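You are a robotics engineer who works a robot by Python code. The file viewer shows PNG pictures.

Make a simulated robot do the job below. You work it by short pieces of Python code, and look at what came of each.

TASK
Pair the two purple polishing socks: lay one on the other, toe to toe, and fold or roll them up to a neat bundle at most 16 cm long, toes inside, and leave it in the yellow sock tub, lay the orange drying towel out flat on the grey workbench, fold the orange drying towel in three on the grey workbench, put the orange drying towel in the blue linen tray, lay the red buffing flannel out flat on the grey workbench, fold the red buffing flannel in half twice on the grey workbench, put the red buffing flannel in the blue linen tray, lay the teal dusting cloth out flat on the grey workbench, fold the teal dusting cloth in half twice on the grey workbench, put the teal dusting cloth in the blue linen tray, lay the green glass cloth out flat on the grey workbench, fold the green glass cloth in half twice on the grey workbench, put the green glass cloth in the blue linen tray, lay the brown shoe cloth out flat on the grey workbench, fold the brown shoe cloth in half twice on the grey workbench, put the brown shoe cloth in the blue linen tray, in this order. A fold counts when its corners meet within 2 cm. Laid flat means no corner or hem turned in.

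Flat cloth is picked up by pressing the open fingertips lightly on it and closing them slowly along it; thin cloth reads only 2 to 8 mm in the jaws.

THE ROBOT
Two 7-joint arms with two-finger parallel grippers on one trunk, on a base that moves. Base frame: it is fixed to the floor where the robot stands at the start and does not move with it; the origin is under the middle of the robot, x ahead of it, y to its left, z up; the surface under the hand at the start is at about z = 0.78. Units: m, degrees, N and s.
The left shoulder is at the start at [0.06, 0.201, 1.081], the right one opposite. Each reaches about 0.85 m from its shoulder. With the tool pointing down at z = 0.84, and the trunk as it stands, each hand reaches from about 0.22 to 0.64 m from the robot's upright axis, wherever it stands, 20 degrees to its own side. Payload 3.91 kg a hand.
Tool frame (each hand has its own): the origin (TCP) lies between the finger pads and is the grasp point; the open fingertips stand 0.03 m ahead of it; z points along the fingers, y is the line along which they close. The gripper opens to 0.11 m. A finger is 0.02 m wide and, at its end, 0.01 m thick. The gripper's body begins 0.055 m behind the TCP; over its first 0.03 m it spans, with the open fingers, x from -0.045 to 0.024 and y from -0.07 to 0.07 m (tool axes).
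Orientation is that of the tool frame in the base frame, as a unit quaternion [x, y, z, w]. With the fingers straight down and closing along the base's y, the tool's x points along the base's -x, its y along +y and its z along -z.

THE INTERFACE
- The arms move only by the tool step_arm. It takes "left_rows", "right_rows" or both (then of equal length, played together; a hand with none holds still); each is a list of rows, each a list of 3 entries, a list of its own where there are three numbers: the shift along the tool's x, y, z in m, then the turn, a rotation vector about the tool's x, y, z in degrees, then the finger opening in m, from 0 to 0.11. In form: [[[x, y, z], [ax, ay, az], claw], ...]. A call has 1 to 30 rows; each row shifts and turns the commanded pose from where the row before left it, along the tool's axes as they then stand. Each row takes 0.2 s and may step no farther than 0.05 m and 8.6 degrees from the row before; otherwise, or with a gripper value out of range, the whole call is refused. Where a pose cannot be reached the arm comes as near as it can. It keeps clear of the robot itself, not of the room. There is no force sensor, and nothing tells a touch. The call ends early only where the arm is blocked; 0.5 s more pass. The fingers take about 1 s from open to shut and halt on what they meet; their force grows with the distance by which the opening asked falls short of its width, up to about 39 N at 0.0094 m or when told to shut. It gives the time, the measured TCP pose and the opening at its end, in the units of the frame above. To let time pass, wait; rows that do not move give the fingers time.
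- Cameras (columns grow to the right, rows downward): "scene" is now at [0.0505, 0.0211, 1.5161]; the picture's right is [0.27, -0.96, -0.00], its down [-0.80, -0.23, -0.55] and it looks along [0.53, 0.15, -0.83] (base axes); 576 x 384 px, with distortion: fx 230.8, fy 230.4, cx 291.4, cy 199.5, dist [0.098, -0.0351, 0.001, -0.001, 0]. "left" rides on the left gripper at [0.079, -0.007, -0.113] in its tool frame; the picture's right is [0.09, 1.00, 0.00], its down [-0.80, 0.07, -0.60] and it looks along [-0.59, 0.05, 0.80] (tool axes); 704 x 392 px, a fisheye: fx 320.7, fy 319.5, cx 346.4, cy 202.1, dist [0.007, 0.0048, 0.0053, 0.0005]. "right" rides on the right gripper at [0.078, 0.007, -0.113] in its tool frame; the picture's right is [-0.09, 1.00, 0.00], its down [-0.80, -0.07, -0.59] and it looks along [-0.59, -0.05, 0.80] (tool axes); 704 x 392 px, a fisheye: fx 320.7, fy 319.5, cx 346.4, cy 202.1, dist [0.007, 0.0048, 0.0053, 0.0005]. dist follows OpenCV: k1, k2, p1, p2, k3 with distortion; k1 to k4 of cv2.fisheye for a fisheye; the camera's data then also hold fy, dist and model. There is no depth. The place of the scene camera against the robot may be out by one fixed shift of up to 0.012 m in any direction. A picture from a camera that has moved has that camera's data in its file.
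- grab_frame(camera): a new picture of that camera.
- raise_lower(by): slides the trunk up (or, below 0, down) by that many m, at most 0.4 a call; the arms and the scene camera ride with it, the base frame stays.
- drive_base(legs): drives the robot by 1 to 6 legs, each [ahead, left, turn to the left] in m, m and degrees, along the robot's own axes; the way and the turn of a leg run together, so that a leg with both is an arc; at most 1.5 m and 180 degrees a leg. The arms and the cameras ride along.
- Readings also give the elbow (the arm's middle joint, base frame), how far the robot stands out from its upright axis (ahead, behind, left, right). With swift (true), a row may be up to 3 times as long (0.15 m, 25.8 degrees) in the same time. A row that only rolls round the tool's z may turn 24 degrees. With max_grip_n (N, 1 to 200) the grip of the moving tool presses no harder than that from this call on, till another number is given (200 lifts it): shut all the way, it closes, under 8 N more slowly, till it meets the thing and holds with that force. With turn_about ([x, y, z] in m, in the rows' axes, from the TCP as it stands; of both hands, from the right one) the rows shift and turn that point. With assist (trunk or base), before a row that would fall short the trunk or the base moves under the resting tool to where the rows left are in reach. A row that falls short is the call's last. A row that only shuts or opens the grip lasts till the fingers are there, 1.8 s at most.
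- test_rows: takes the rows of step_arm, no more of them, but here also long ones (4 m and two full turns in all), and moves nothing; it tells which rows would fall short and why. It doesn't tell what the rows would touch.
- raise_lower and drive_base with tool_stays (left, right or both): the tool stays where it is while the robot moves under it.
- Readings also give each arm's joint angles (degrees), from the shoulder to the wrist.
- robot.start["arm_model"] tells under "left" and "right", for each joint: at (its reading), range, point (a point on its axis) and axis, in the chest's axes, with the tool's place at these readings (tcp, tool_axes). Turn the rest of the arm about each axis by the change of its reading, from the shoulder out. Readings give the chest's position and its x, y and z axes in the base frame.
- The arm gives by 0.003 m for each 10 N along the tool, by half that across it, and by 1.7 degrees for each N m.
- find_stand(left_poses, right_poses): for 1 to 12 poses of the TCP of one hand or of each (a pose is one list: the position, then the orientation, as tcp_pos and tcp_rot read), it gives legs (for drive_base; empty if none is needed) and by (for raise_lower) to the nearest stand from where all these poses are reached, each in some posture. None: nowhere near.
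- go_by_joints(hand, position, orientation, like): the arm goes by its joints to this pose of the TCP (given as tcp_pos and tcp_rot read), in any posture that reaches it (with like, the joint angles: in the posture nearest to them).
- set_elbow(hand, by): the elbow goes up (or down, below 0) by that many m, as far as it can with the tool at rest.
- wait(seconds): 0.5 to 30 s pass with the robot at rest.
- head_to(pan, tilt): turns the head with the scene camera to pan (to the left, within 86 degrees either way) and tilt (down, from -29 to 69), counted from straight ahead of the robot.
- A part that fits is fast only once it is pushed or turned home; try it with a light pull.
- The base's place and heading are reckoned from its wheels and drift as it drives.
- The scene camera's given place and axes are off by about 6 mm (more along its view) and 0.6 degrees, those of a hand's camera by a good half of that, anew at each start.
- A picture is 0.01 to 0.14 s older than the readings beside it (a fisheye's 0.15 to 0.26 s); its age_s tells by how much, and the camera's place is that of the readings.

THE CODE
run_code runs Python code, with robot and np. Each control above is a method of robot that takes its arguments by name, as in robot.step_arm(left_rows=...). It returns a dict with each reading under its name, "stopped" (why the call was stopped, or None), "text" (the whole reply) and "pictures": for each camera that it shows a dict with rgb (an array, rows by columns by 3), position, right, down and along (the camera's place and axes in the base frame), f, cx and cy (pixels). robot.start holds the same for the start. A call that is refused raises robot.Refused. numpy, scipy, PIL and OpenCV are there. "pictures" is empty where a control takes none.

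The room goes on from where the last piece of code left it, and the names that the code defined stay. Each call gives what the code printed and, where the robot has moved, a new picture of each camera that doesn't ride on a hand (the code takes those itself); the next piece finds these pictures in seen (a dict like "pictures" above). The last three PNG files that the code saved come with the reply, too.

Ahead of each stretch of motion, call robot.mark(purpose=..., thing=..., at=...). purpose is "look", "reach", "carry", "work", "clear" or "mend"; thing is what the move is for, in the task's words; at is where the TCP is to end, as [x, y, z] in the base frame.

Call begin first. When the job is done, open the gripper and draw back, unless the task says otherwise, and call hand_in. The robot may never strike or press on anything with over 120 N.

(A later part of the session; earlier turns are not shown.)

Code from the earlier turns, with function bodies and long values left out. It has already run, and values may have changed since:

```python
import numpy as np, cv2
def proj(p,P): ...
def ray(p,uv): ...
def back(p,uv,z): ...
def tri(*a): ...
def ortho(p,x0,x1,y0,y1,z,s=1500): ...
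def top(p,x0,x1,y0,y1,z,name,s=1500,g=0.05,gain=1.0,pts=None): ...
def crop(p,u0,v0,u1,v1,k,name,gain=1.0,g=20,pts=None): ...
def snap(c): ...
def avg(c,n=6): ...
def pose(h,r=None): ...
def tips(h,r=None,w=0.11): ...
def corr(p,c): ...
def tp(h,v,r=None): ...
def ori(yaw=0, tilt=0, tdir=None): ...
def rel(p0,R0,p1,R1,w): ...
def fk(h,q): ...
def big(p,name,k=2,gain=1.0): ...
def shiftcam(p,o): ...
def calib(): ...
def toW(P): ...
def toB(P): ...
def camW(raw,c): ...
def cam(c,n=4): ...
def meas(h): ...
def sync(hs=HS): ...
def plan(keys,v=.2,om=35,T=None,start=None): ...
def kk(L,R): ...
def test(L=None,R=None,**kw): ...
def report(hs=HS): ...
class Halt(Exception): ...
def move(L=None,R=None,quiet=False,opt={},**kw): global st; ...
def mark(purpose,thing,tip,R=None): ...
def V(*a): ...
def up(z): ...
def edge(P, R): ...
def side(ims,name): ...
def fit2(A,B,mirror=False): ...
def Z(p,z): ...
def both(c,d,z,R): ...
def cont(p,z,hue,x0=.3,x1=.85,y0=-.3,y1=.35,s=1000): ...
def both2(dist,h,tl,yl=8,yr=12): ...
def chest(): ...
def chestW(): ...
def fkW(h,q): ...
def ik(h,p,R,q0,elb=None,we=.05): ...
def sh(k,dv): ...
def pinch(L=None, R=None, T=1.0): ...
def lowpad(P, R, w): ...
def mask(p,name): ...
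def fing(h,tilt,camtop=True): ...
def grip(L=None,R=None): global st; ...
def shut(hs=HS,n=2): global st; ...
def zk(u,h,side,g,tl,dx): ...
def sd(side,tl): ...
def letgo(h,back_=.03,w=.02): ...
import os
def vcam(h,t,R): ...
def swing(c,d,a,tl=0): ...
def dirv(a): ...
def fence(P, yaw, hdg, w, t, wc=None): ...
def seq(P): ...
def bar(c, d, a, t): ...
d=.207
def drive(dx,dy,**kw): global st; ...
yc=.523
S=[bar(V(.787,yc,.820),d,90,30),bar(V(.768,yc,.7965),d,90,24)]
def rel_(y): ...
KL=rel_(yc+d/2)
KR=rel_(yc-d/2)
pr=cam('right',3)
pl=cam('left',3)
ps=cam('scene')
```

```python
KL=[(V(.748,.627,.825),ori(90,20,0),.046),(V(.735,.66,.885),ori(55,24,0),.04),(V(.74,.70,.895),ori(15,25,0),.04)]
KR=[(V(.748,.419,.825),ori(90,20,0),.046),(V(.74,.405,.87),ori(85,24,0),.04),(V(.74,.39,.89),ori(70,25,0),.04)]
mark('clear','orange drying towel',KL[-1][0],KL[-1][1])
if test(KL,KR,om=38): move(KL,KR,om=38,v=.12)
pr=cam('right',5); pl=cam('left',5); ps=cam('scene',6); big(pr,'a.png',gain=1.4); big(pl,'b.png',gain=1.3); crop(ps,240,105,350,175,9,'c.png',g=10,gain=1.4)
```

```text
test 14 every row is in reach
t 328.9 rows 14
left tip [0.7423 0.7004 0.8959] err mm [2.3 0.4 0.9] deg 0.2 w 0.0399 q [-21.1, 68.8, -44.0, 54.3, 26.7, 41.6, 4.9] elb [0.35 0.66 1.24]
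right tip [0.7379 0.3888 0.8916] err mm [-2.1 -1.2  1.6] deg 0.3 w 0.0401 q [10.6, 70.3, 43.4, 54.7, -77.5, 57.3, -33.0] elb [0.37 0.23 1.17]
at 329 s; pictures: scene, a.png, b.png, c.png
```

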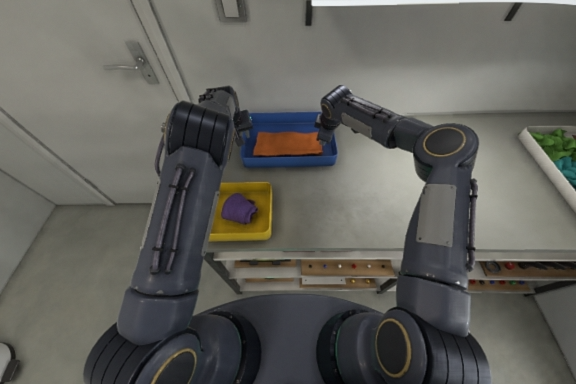

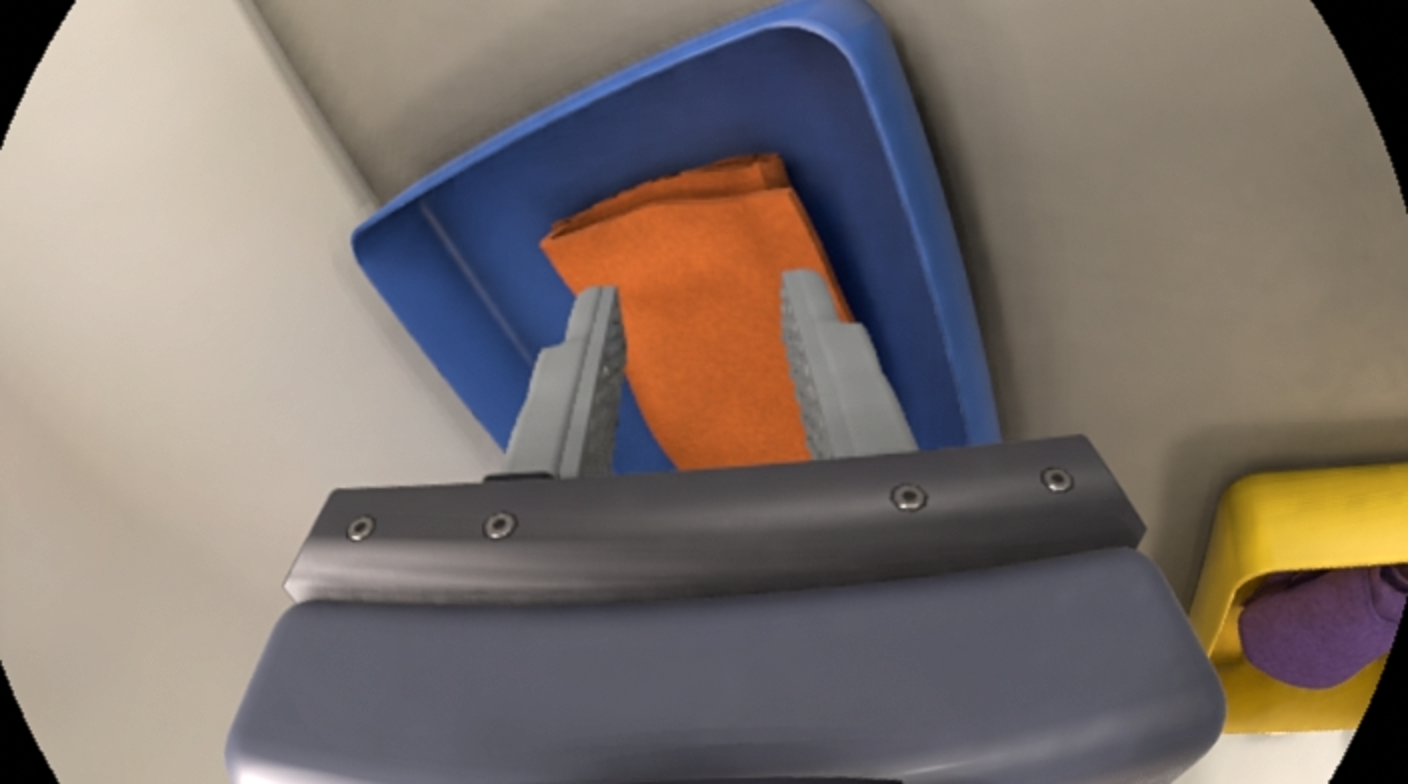

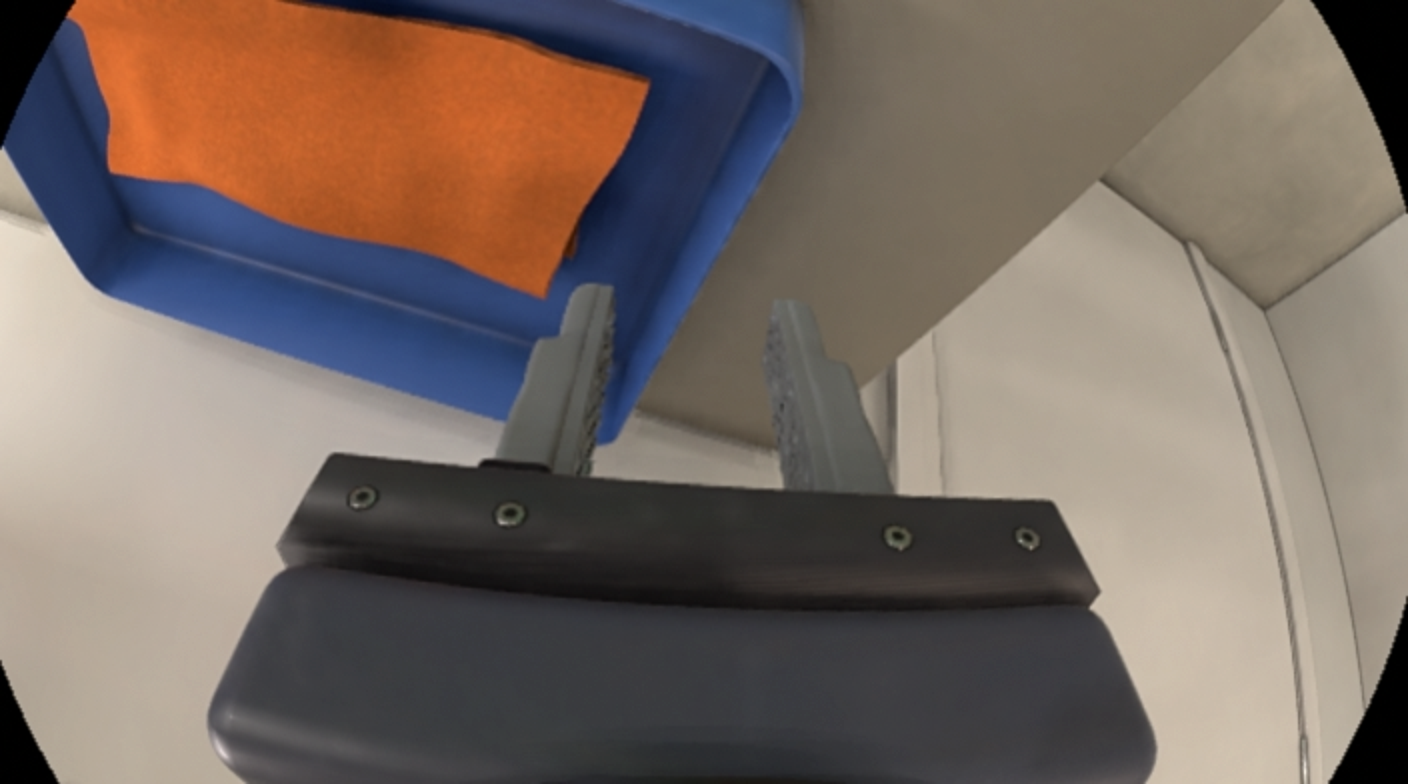

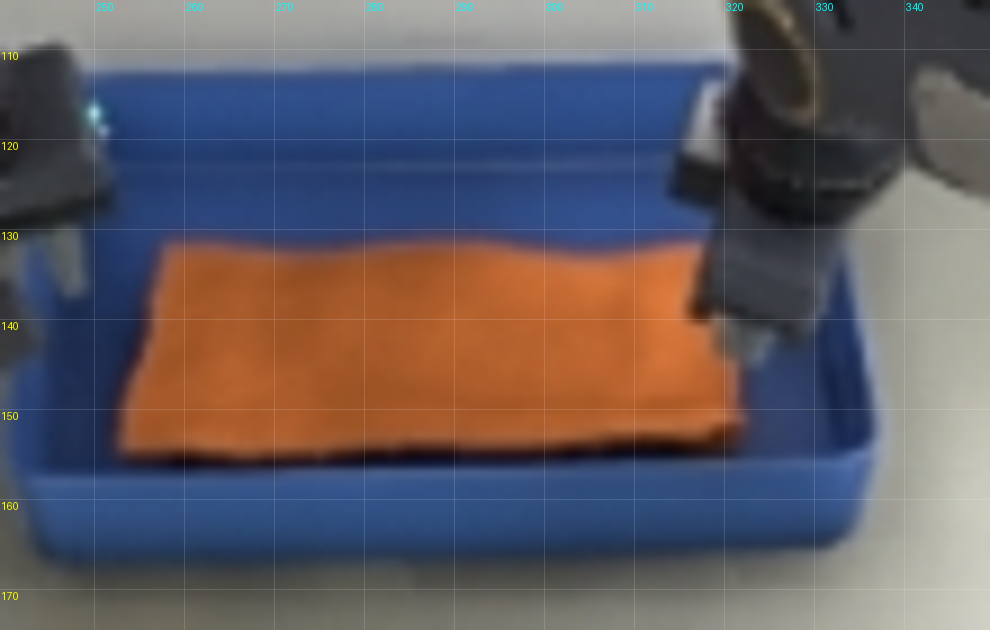

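```python
crop(pr,255,60,425,170,7,'a.png',g=10,gain=1.7); crop(pl,220,0,350,165,7,'b.png',g=10,gain=1.6)
print('A left',tri((pl,(324.5,41)),(ps,(252.5,154.5))))
print('cr1 left',tri((pl,(272.5,148.5)),(ps,(257.5,131.5))))
print('C left',back(pl,(286.5,129),.787))
print('cr1 right',tri((pr,(270,121.5)),(pl,(55,86))))
print('A right',tri((pr,(394,94.5)),(ps,(322,150.5))))
print('cr2 right',back(pr,(389,77),.789),'C right',back(pr,(277,111),.787))
```

```text
A left (array([0.7365, 0.6696, 0.8055]), [0.0008, 0.0008])
cr1 left (array([0.8645, 0.6552, 0.8127]), [0.0004, 0.0004])
C left [0.8606 0.662  0.787 ]
cr1 right (array([0.86  , 0.3879, 0.812 ]), [0.0007, 0.0007])
A right (array([0.7317, 0.3888, 0.8292]), [0.0003, 0.0003])
cr2 right [0.7477 0.3888 0.789 ] C right [0.8712 0.3886 0.787 ]
at 329 s; pictures: a.png, b.png
```

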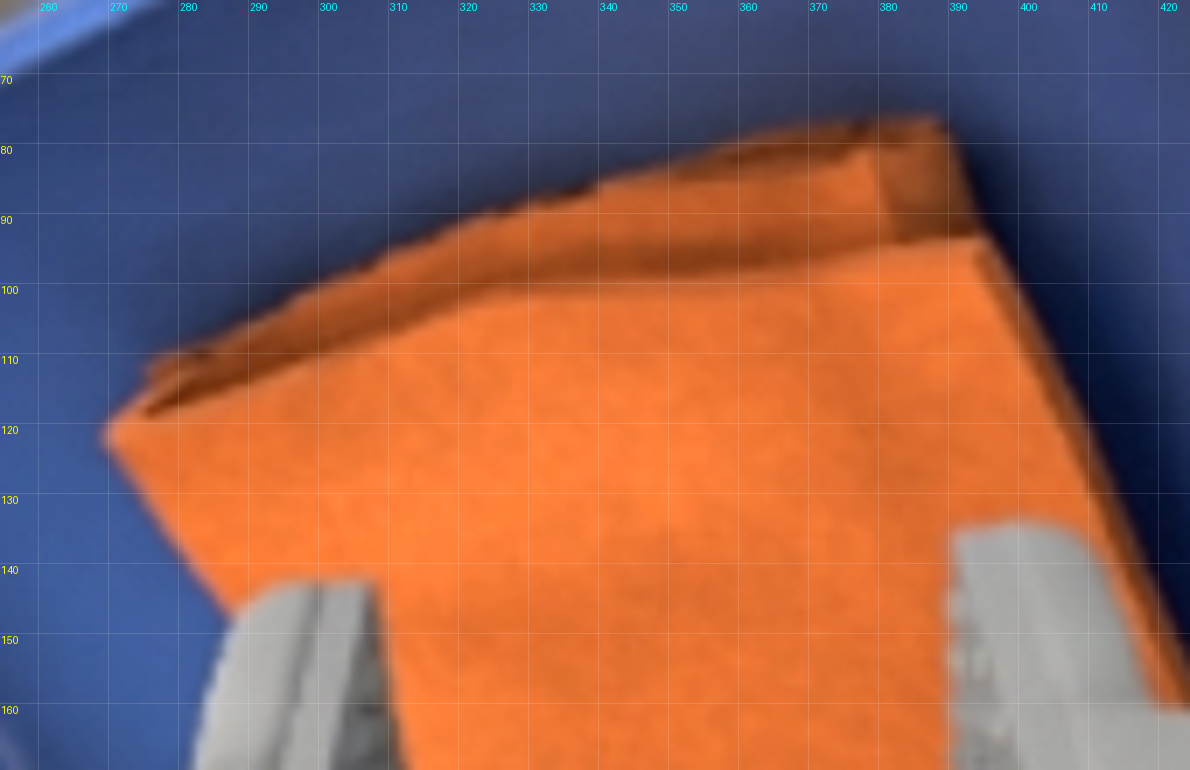

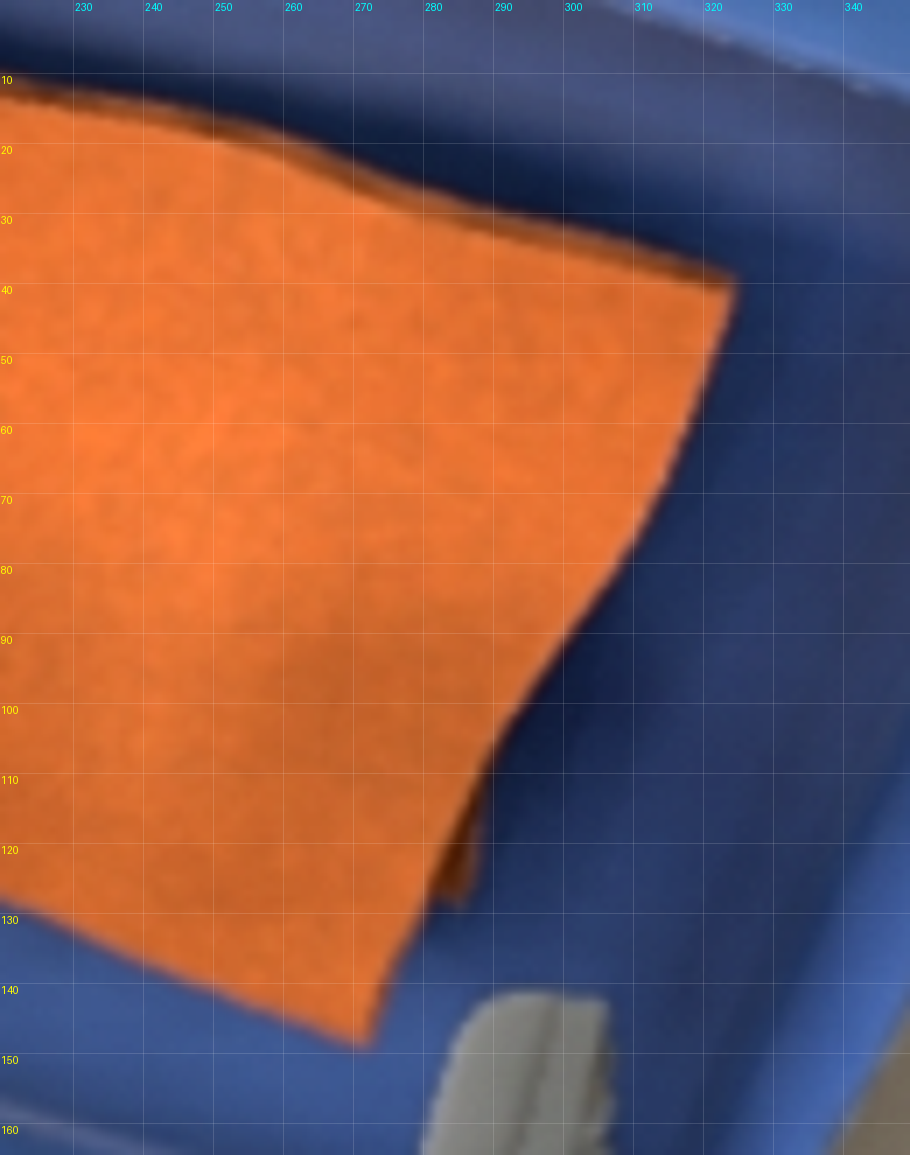

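```python
def ony(p,uv,y,ax=1):
    d_=ray(p,uv); o=p['position']+d_*((y-p['position'][ax])/d_[:,ax])[:,None]; return o[0] if len(o)==1 else o
print(pr['position'])
for nm,uvs in(('C',[(277,111),(300,100),(340,86),(365,78),(389,77)]),('B',[(378,81),(360,84),(340,88),(300,104),(275,118)]),('A',[(270,121),(300,111),(325,101),(365,99),(394,94)])):
    print(nm,ony(pr,uvs,.3885)[:,[0,2]].round(3).tolist())
```

```text
[0.649  0.3193 1.0102]
C [[0.871, 0.787], [0.846, 0.778], [0.8, 0.775], [0.775, 0.774], [0.747, 0.79]]
B [[0.756, 0.792], [0.775, 0.787], [0.797, 0.781], [0.838, 0.79], [0.859, 0.806]]
A [[0.863, 0.81], [0.825, 0.809], [0.801, 0.804], [0.755, 0.824], [0.732, 0.828]]
at 329 s; pictures: none, as the robot has not moved
```

```python
Rt=ori(0,23,0); w=.032
gL=edge(V(.762,.628,.7935),Rt); gR=edge(V(.764,.418,.7935),Rt)
KL=[(V(.765,.64,.865),Rt,w),(Z(gL,.825),Rt,w),(gL,Rt,w),(gL,Rt,w),(gL+V(.005,0,.04),ori(0,26,0),w)]
KR=[(V(.765,.412,.865),ori(5,23,0),w),(Z(gR,.832),Rt,w),(gR,Rt,w),(gR,Rt,w),(gR+V(.005,0,.04),ori(0,26,0),w)]
mark('mend','orange drying towel',gL,Rt)
if test(KL,KR,om=38): move(KL,KR,om=38,v=[.15,.1,.06,.1,.1],T=[0,0,0,.5,0])
pr=cam('right',5); pl=cam('left',5); ps=cam('scene',6); big(pr,'a.png',gain=1.5); big(pl,'b.png',gain=1.4); crop(ps,240,105,350,175,9,'c.png',g=10,gain=1.4)
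```

```text
test 14 every row is in reach
t 333.6 rows 21
left tip [0.7762 0.6277 0.8388] err mm [-0.  -0.3  1.3] deg 0.2 w 0.0321 q [-19.6, 82.2, -41.8, 37.1, 21.6, 43.3, 2.9] elb [0.38 0.64 1.16]
right tip [0.7786 0.4168 0.8395] err mm [ 0.4 -1.2  2.1] deg 0.4 w 0.0323 q [4.0, 81.4, 39.6, 37.3, -74.6, 54.2, 31.0] elb [0.4  0.29 1.12]
at 334 s; pictures: scene, a.png, b.png, c.png
```

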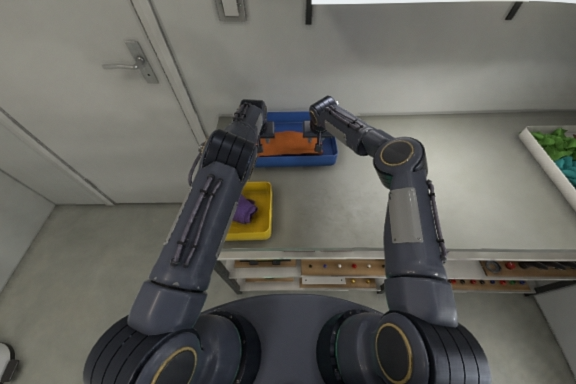

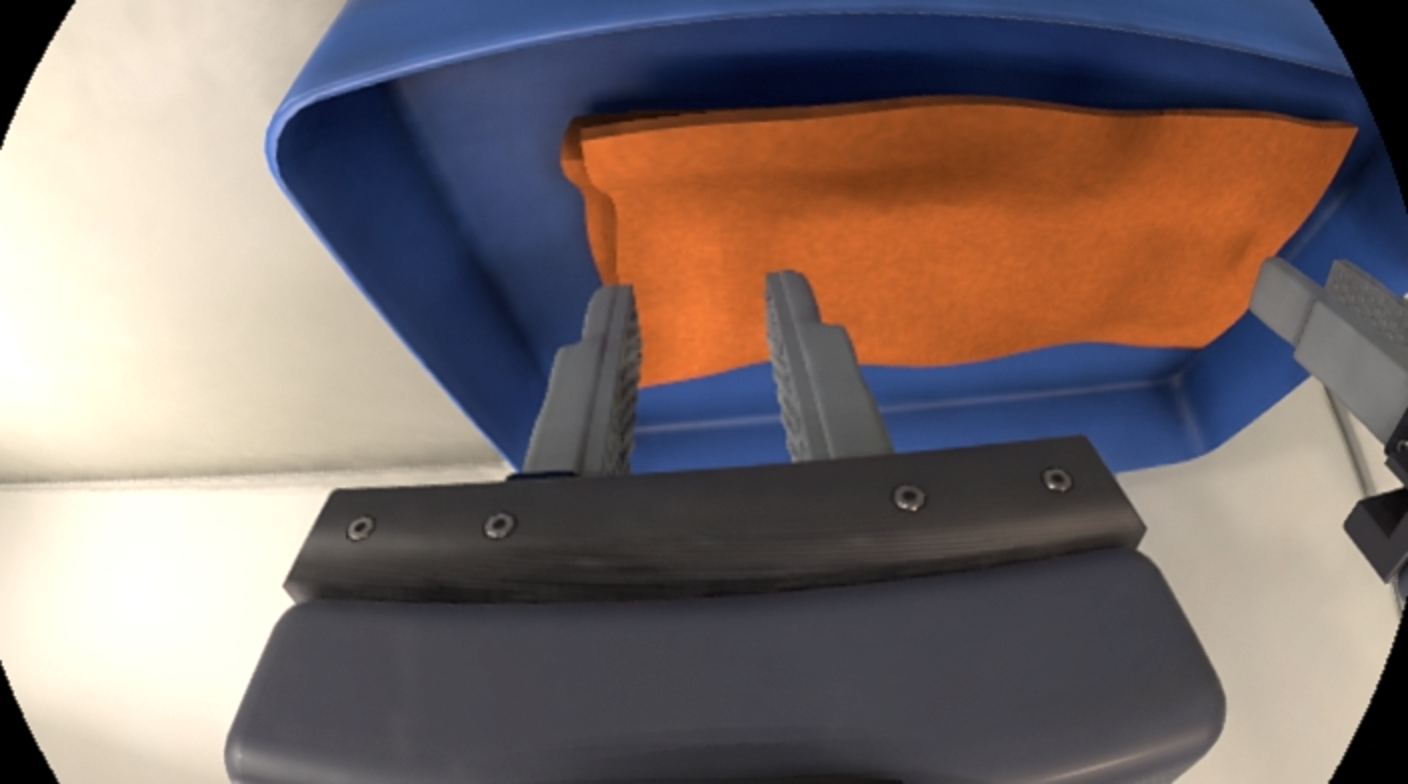

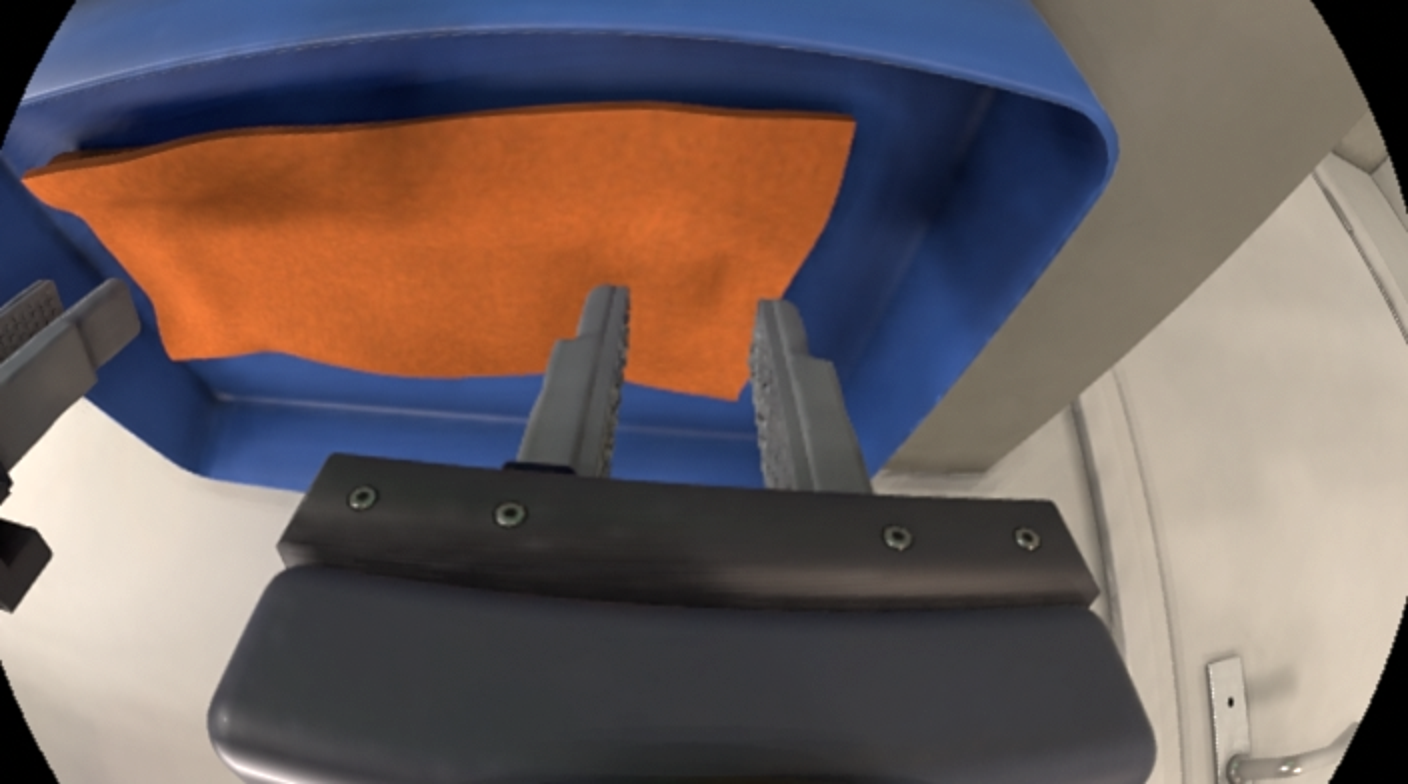

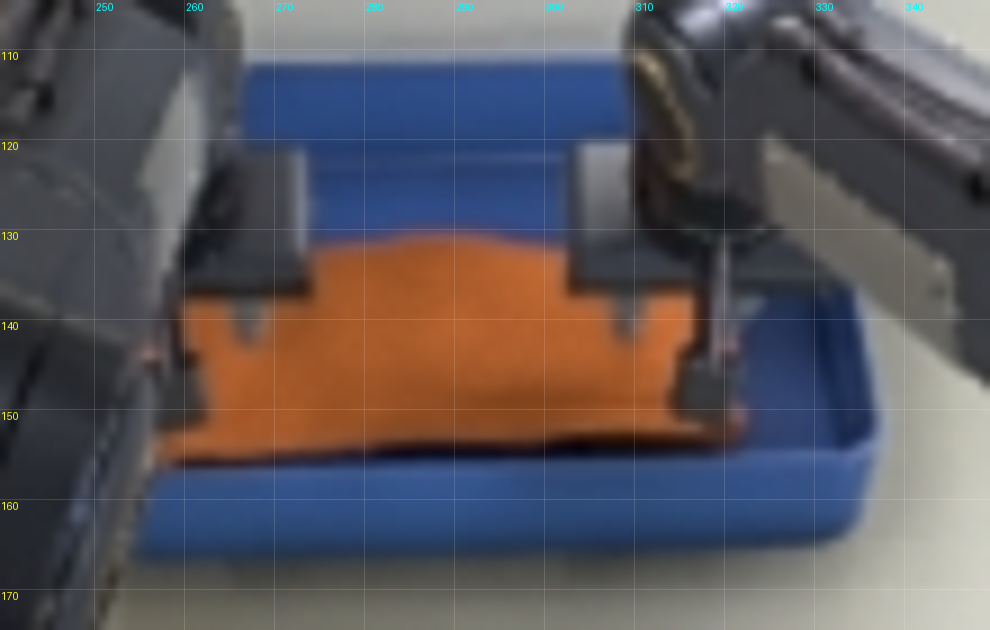

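```python
crop(pr,265,45,385,150,8,'a.png',g=10,gain=2.0)
print('A left',tri((pl,(427.5,61.5)),(pr,(678,64.5))))
print('A right',tri((pl,(12,90)),(pr,(290.5,70))))
print('cr1 left',tri((pl,(369,200)),(pr,(601,173))))
print('cr1 right',tri((pl,(86,180)),(pr,(318,192))))
for z in(.786,.79): print(back(pr,(286,61),z),back(pr,(281,78),z))
print(pl['position'],pr['position'])
side([top(p,.68,.92,.35,.71,.786,None,s=1900,g=.02,gain=1.8) for p in(pl,pr)],'b.png')
```

```text
A left (array([0.7422, 0.67  , 0.7909]), [0.0003, 0.0003])
A right (array([0.743 , 0.3911, 0.8088]), [0.0, 0.0])
cr1 left (array([0.8697, 0.6563, 0.8101]), [0.0001, 0.0001])
cr1 right (array([0.8644, 0.3859, 0.811 ]), [0.0006, 0.0006])
[0.7537 0.3847 0.786 ] [0.7659 0.379  0.786 ]
[0.7508 0.3857 0.79  ] [0.7626 0.3801 0.79  ]
[0.6401 0.6216 0.9329] [0.6446 0.4202 0.9346]
at 334 s; pictures: a.png, b.png
```

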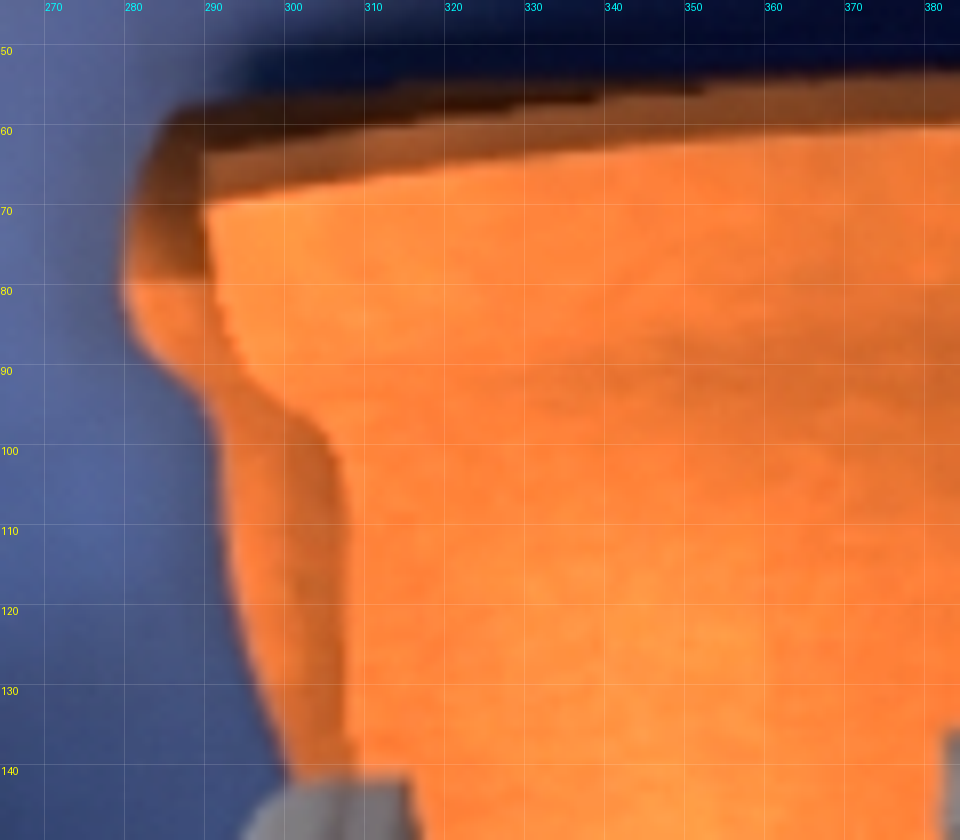

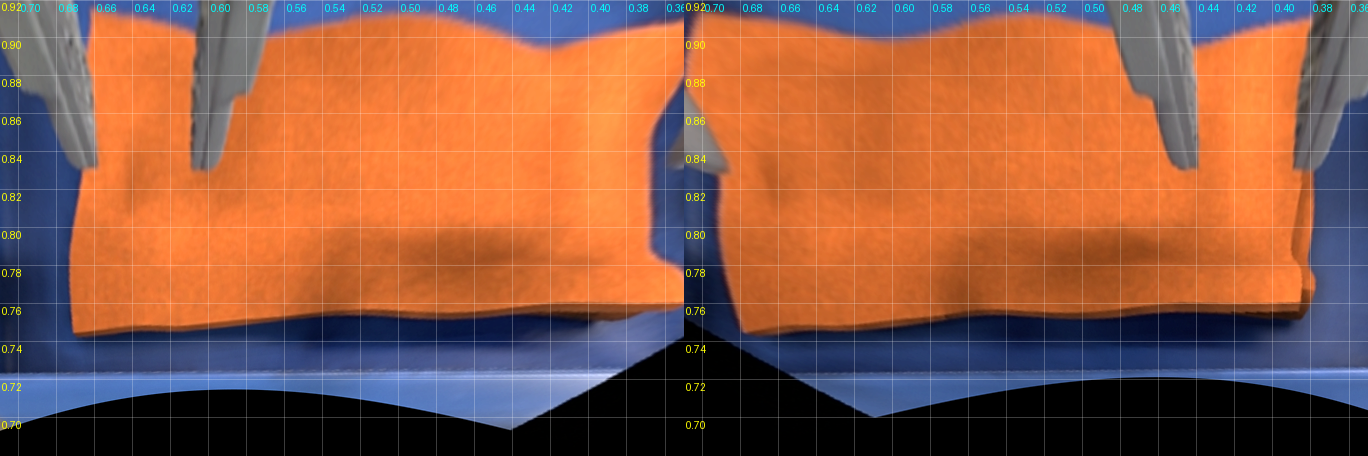

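```python
from scipy import ndimage as ndi
def stereo(pa,pb,x0,x1,y0,y1,zs,s=1500,win=21,col=None):
    C=[]
    def hp(I):
        g=np.log(I[...,:3].astype(np.float32).sum(-1)+20); return ndi.gaussian_filter(g,1.0)-ndi.gaussian_filter(g,5)
    for z in zs:
        a=hp(ortho(pa,x0,x1,y0,y1,z,s)); b=hp(ortho(pb,x0,x1,y0,y1,z,s)); f=lambda v:ndi.gaussian_filter(v,win/3)
        C.append(f(a*b)/np.sqrt(f(a*a)*f(b*b)+1e-12))
    C=np.array(C); return zs[C.argmax(0)],C.max(0)
pr=cam('right',10); pl=cam('left',10)
zs=np.arange(.783,.825,.001); H,Q=stereo(pl,pr,.74,.88,.39,.68,zs)
for i in range(7,H.shape[0],15): print('%.3f'%(.88-i/1500),' '.join('%3d'%(H[i,j]*1000-700) if Q[i,j]>.35 else '  .' for j in range(7,H.shape[1],22)))
print('     ',' '.join('%3d'%((.68-j/1500)*1000) for j in range(7,H.shape[1],22)))
def edgeY(p,xs,z,y0,y1,col,sidey=+1):
    I=ortho(p,xs[0],xs[1],y0,y1,z,3000); q=dict(rgb=I); m=mask(q,col); return [y1-(np.argmax(r) if sidey>0 else len(r)-np.argmax(r[::-1]))/3000 if r.any() else np.nan for r in m]
E=np.array([[edgeY(p,(.74,.88),z,.62,.72,'orange') for p in(pl,pr)] for z in zs]); D=np.abs(E[:,0]-E[:,1]); D[np.isnan(D)]=1
for i in range(15,420,24): k=D[:,i].argmin(); print('x %.3f z %.3f y %.3f'%(.88-i/3000,zs[k],E[k,0,i]))
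```

```text
0.875  94   . 109 104 121   .   .  84 102 117 106 117 105 106   .   .  94 105 110 109
0.865  94 112 111 105 124   .   .   . 103 121 108 109 122 107  89   .   . 105 113 113
0.855   .  87 113 111   .   .   .   . 103 104 113 108 110 108   .   .   . 107 113 111
0.845  96   . 110 108   .   .   . 104 103 103 105 104 105 101   .   .   . 101 116 107
0.835  95   . 110 109   .   .   . 104 103 103 102 101 100  98   .   .   .  99  99 101
0.825   . 105 107 107 108   . 102 103 102 101 100  99  97  97  96 111  91  99  99 100
0.815   . 104 104 104  88   . 100 101 100  99  98  97  96  96  96  95   .  99  99 101
0.805 102 102 101 102 100  98  98  98  98  98  97  96  96  95  95  95  96  99  98  97
0.795 101 101 100 100  98  97  97  98  98  97  97  96  96  96  96  95  96   .  98 100
0.785 100 100  99  98  96  96  97  99 100 108  98 103 105 108 106  87  89  84  83 100
0.775  98  98  98  97  96  96  97 100 121  85  83 102  95 112 111  97  97  83  83 101
0.765  96  96  98  97  96  96  84  88  88  83  85  88  87  83 106 103  94  90  83  84
0.755  94  94  87  86  95  95  96  98 100  83  92  97  96 100 102 103 103  98  87  83
0.745  93  92  91  92  92  97  96 101 101 103 103 101 101 100 107 109 104 102  87 110
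      675 660 646 631 616 602 587 572 558 543 528 514 499 484 470 455 440 426 411 396
x 0.875 z 0.806 y 0.655
x 0.867 z 0.810 y 0.654
x 0.859 z 0.812 y 0.654
x 0.851 z 0.812 y 0.655
x 0.843 z 0.812 y 0.656
x 0.835 z 0.814 y 0.654
x 0.827 z 0.812 y 0.653
x 0.819 z 0.808 y 0.653
x 0.811 z 0.804 y 0.654
x 0.803 z 0.801 y 0.662
x 0.795 z 0.800 y 0.664
x 0.787 z 0.799 y 0.666
x 0.779 z 0.798 y 0.668
x 0.771 z 0.796 y 0.669
x 0.763 z 0.795 y 0.670
x 0.755 z 0.794 y 0.669
x 0.747 z 0.792 y 0.670
at 334 s; pictures: none, as the robot has not moved
```

```python
Rt=ori(0,31,0)
a=edge(V(.787,.626,.7955),Rt); b=edge(V(.802,.622,.7955),Rt)
KL=[(a+up(.014),Rt,.032),(a,Rt,.032),(b,Rt,.032),(b+V(0,0,.012),Rt,.032),(V(.79,.63,.85),ori(0,28,0),.032)]
mark('mend','orange drying towel',b,Rt)
if test(KL): move(KL,v=[.08,.05,.03,.05,.1],T=[0,.3,.6,.3,0])
pr=cam('right',6); pl=cam('left',6); big(pl,'b.png',gain=1.4); big(pr,'c.png',gain=1.4)
side([top(p,.68,.92,.35,.71,.786,None,s=1900,g=.02,gain=1.8) for p in(pl,pr)],'a.png')
```

```text
test 7 every row is in reach
t 336.6 rows 12
left tip [0.7903 0.6323 0.8505] err mm [0.3 2.3 0.5] deg 0.5 w 0.0321 q [-18.9, 83.2, -44.2, 33.7, 23.8, 44.0, 2.5] elb [0.38 0.64 1.16]
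at 337 s; pictures: scene, b.png, c.png, a.png
```

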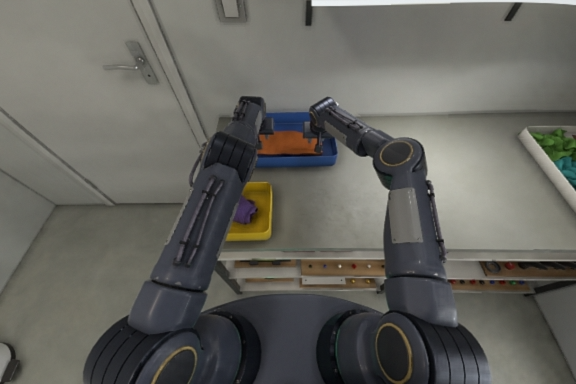

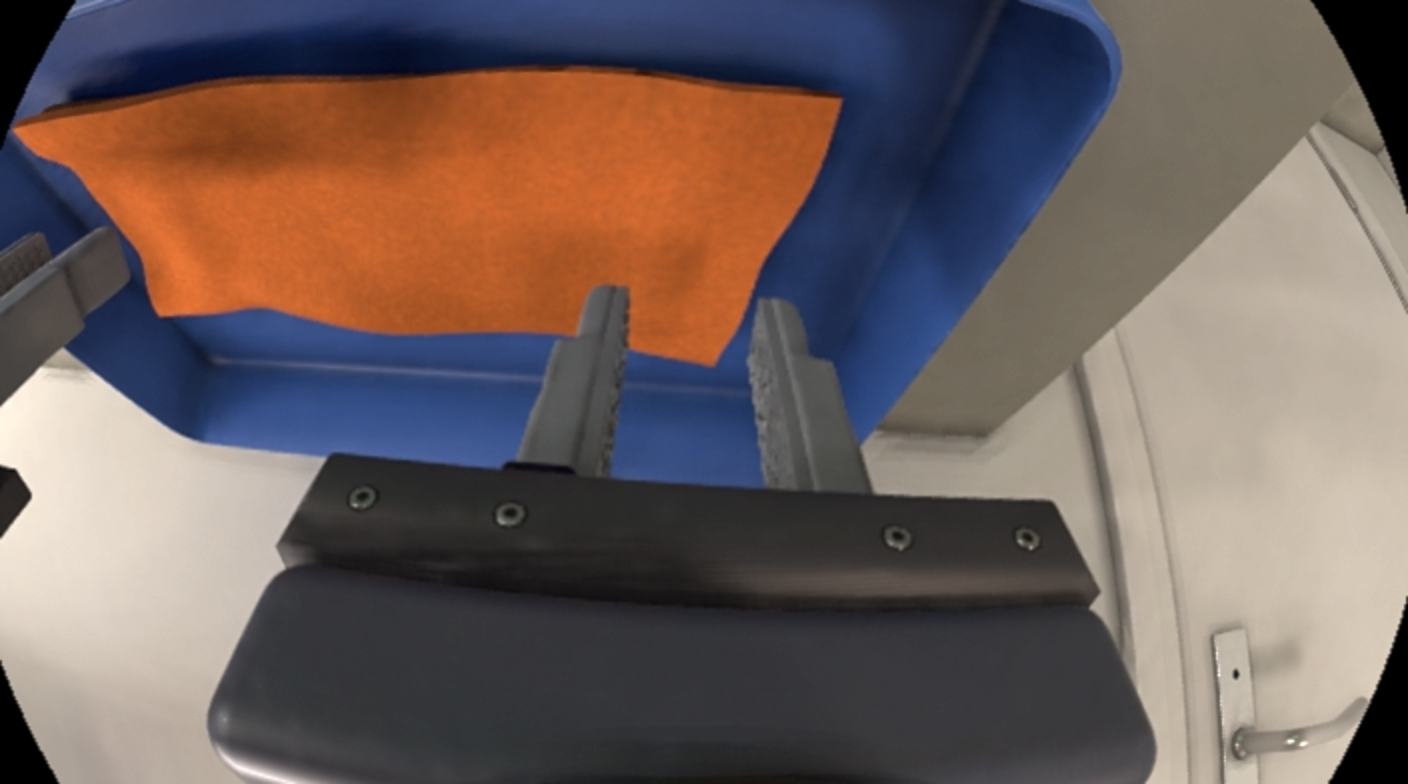

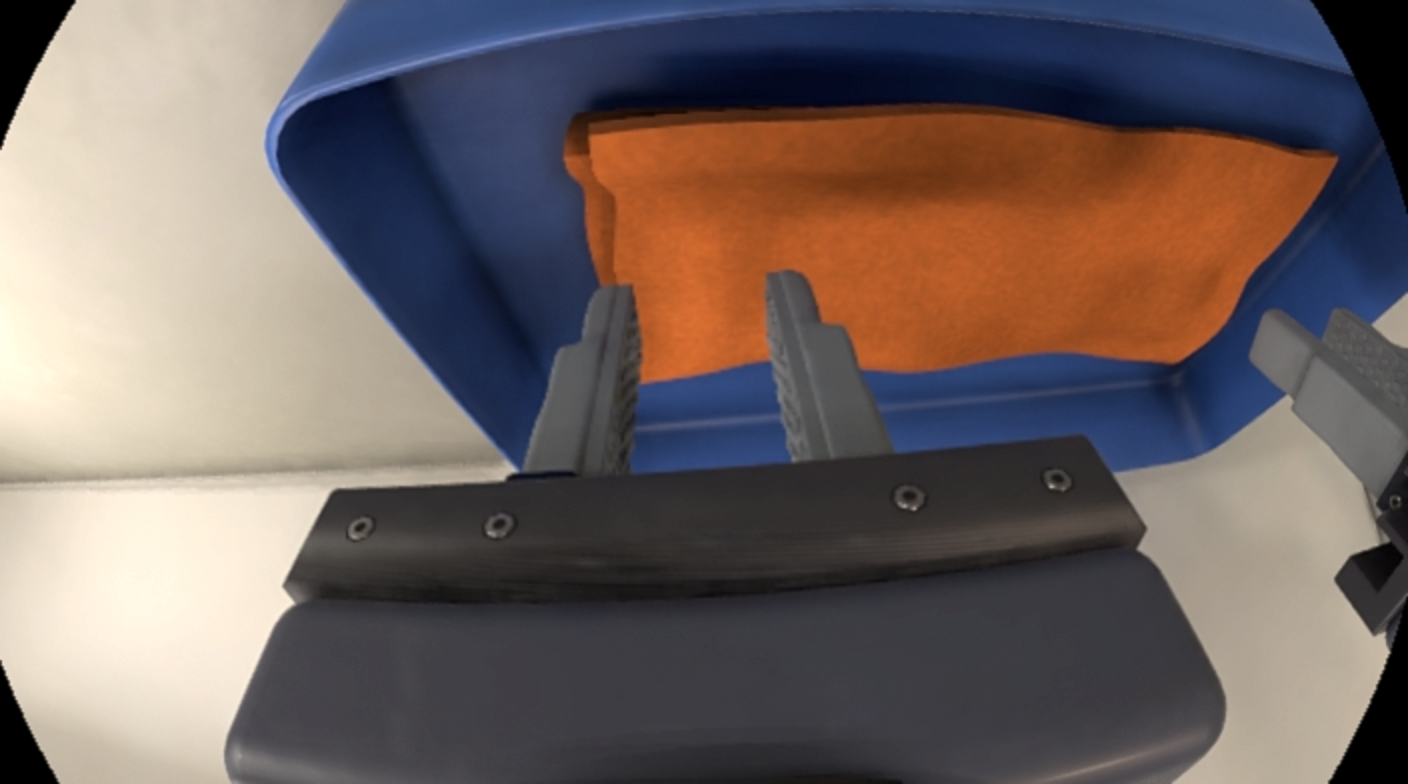

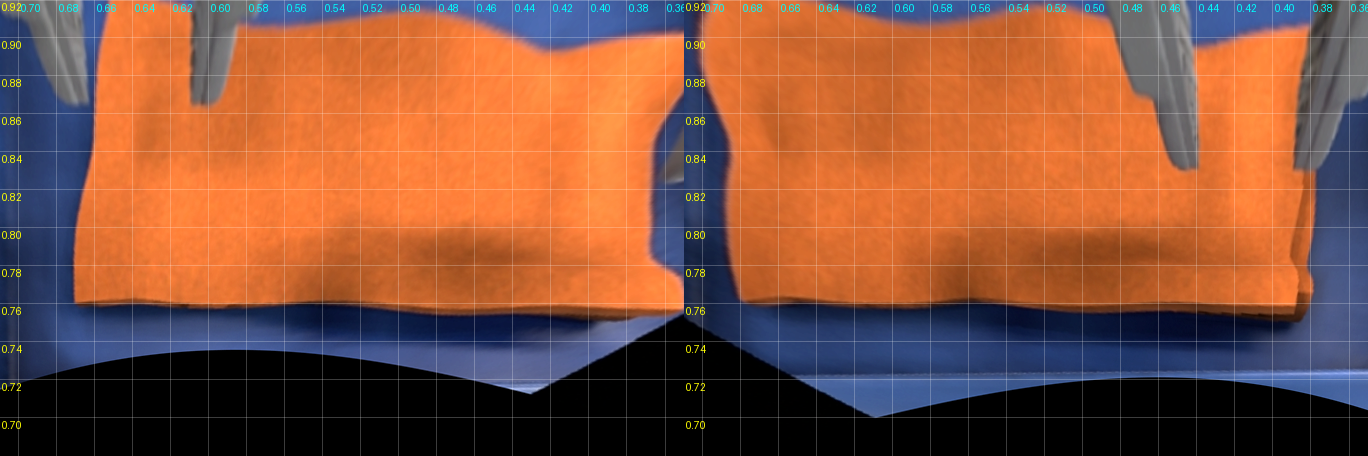

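```python
print('A left',tri((pl,(420.5,50)),(pr,(668,79))))
print('cr1 left',tri((pl,(357.5,183)),(pr,(588,181.5))))
crop(pl,240,20,440,70,6,'a.png',g=10,gain=2.2)
H,Q=stereo(pl,pr,.74,.90,.56,.68,zs)
for i in range(7,H.shape[0],15): print('%.3f'%(.90-i/1500),' '.join('%3d'%(H[i,j]*1000-700) if Q[i,j]>.35 else '  .' for j in range(7,H.shape[1],15)))
print('     ',' '.join('%3d'%((.68-j/1500)*1000) for j in range(7,H.shape[1],15)))
```

```text
A left (array([0.7573, 0.6689, 0.792 ]), [0.0001, 0.0001])
cr1 left (array([0.8842, 0.648 , 0.8103]), [0.0002, 0.0002])
0.895  83 115   . 108 107 105 102   .   .  92  92  92
0.885  90  91   . 111 107 107 107   .   .  99  97  99
0.875  91  91  92 112 108 108  86  87   . 104 103 101
0.865 100 105 113 113 112 113   . 102   .   . 109 106
0.855  97 106 112 112 110 109 102   . 100   . 113 104
0.845   .  83 111 111 110   .   .   .   . 104 104 104
0.835   . 119 108 107 107 107 106   . 102 102 103 103
0.825 102 103 103 103 103 103 102 101 101 101 101 102
0.815 102 101 101 101 101 102 100  99  98  98  99 100
0.805 101 100 100 100 100  99  98  97  97  98  98  99
0.795  99  99  99  99  99  98  97  97  97  98  99 100
0.785  97  97  97  99  99  98  97  97  97  98 100 101
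0.775  96  96  96  83  99  83  83  96  83  83  85 102
0.765  95  94  94  94  93  84  85  94  94  94  93  95
0.755  93  93  93  93  86  93  85  86  93  94  94  96
0.745  83  83  91  93  97  99 107 108  93  90  92  96
      675 665 655 645 635 625 615 605 595 585 575 565
at 337 s; pictures: a.png
```

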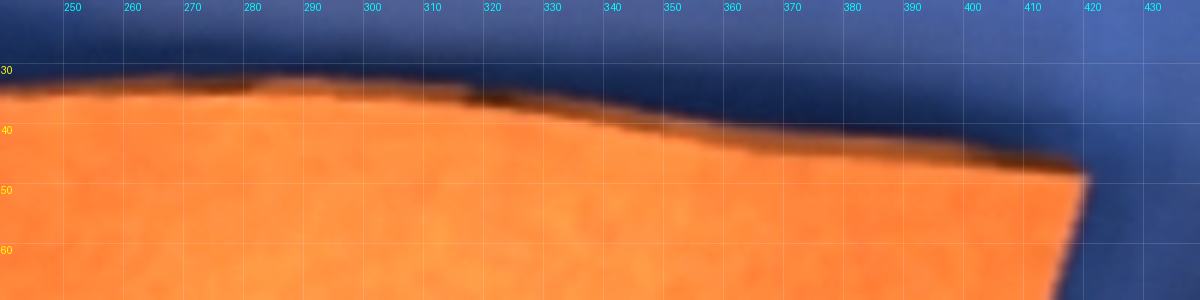

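```python
R=ori(-12,31,0)
KL=[(V(.795,.68,.878),ori(-4,29,0),.032),(V(.812,.775,.868),R,.032)]
mark('look','orange drying towel',KL[-1][0],R)
if test(KL): move(KL,v=.15)
pl2=cam('left',10); big(pl2,'a.png',gain=1.5); top(pl2,.72,.92,.60,.71,.79,'b.png',s=5000,g=.02,gain=2.2); print(pl2['position'])
```

```text
test 6 every row is in reach
t 338.5 rows 7
left tip [0.8142 0.7753 0.8677] err mm [ 2.2  0.3 -0.3] deg 0.4 w 0.0321 q [-4.3, 77.2, -36.4, 31.2, 22.1, 42.5, -23.8] elb [0.39 0.73 1.16]
[0.6674 0.7855 0.9528]
at 339 s; pictures: scene, a.png, b.png
```

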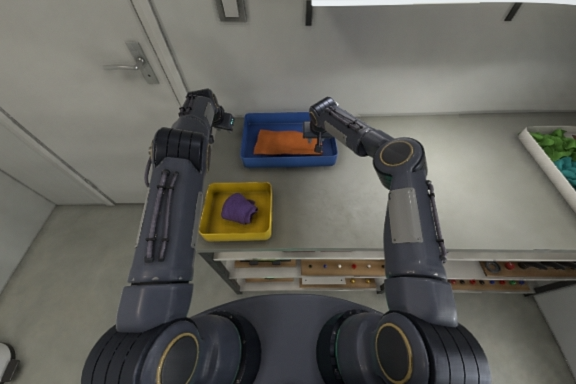

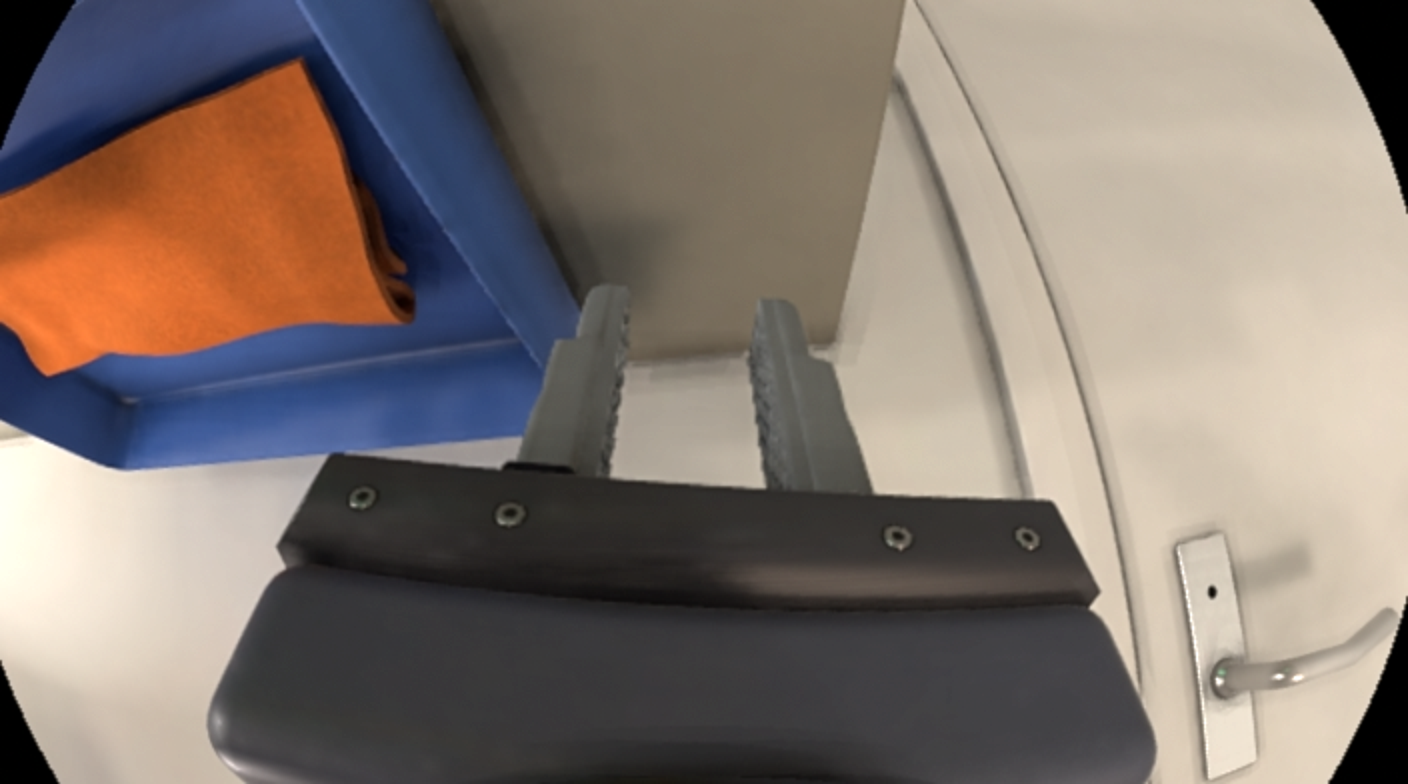

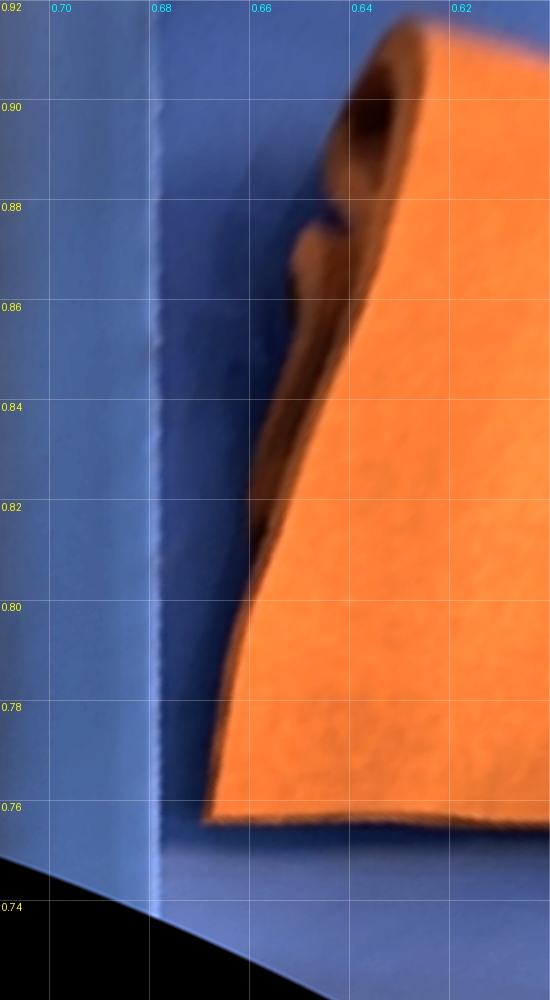

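```python
print(back(pl2,(203,135),.786)); fs=sorted(os.listdir('pics')); print(len(fs),fs[-8:])
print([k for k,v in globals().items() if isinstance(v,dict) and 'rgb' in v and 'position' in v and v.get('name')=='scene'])
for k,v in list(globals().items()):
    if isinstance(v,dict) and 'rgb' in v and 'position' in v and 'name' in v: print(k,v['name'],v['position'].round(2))
```

```text
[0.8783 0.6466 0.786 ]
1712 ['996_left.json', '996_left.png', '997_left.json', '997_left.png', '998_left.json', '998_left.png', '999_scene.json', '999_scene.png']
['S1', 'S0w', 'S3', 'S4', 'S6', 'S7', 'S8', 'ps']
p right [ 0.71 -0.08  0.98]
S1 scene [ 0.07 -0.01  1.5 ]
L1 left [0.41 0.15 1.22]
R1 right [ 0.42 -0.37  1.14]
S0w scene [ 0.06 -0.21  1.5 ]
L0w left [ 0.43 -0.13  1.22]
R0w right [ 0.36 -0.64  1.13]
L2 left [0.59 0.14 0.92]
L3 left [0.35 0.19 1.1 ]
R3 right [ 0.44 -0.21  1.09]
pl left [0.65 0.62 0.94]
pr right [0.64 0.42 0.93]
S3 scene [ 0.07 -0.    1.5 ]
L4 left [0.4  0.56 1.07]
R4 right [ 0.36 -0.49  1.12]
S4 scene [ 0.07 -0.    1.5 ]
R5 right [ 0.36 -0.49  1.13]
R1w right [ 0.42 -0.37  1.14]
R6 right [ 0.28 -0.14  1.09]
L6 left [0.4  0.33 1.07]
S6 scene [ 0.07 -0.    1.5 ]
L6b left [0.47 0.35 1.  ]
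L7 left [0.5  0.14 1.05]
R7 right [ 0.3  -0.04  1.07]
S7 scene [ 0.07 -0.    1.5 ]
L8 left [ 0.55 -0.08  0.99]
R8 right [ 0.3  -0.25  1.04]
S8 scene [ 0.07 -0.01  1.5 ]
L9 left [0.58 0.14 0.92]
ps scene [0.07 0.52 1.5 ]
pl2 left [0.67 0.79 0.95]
at 339 s; pictures: none, as the robot has not moved
```

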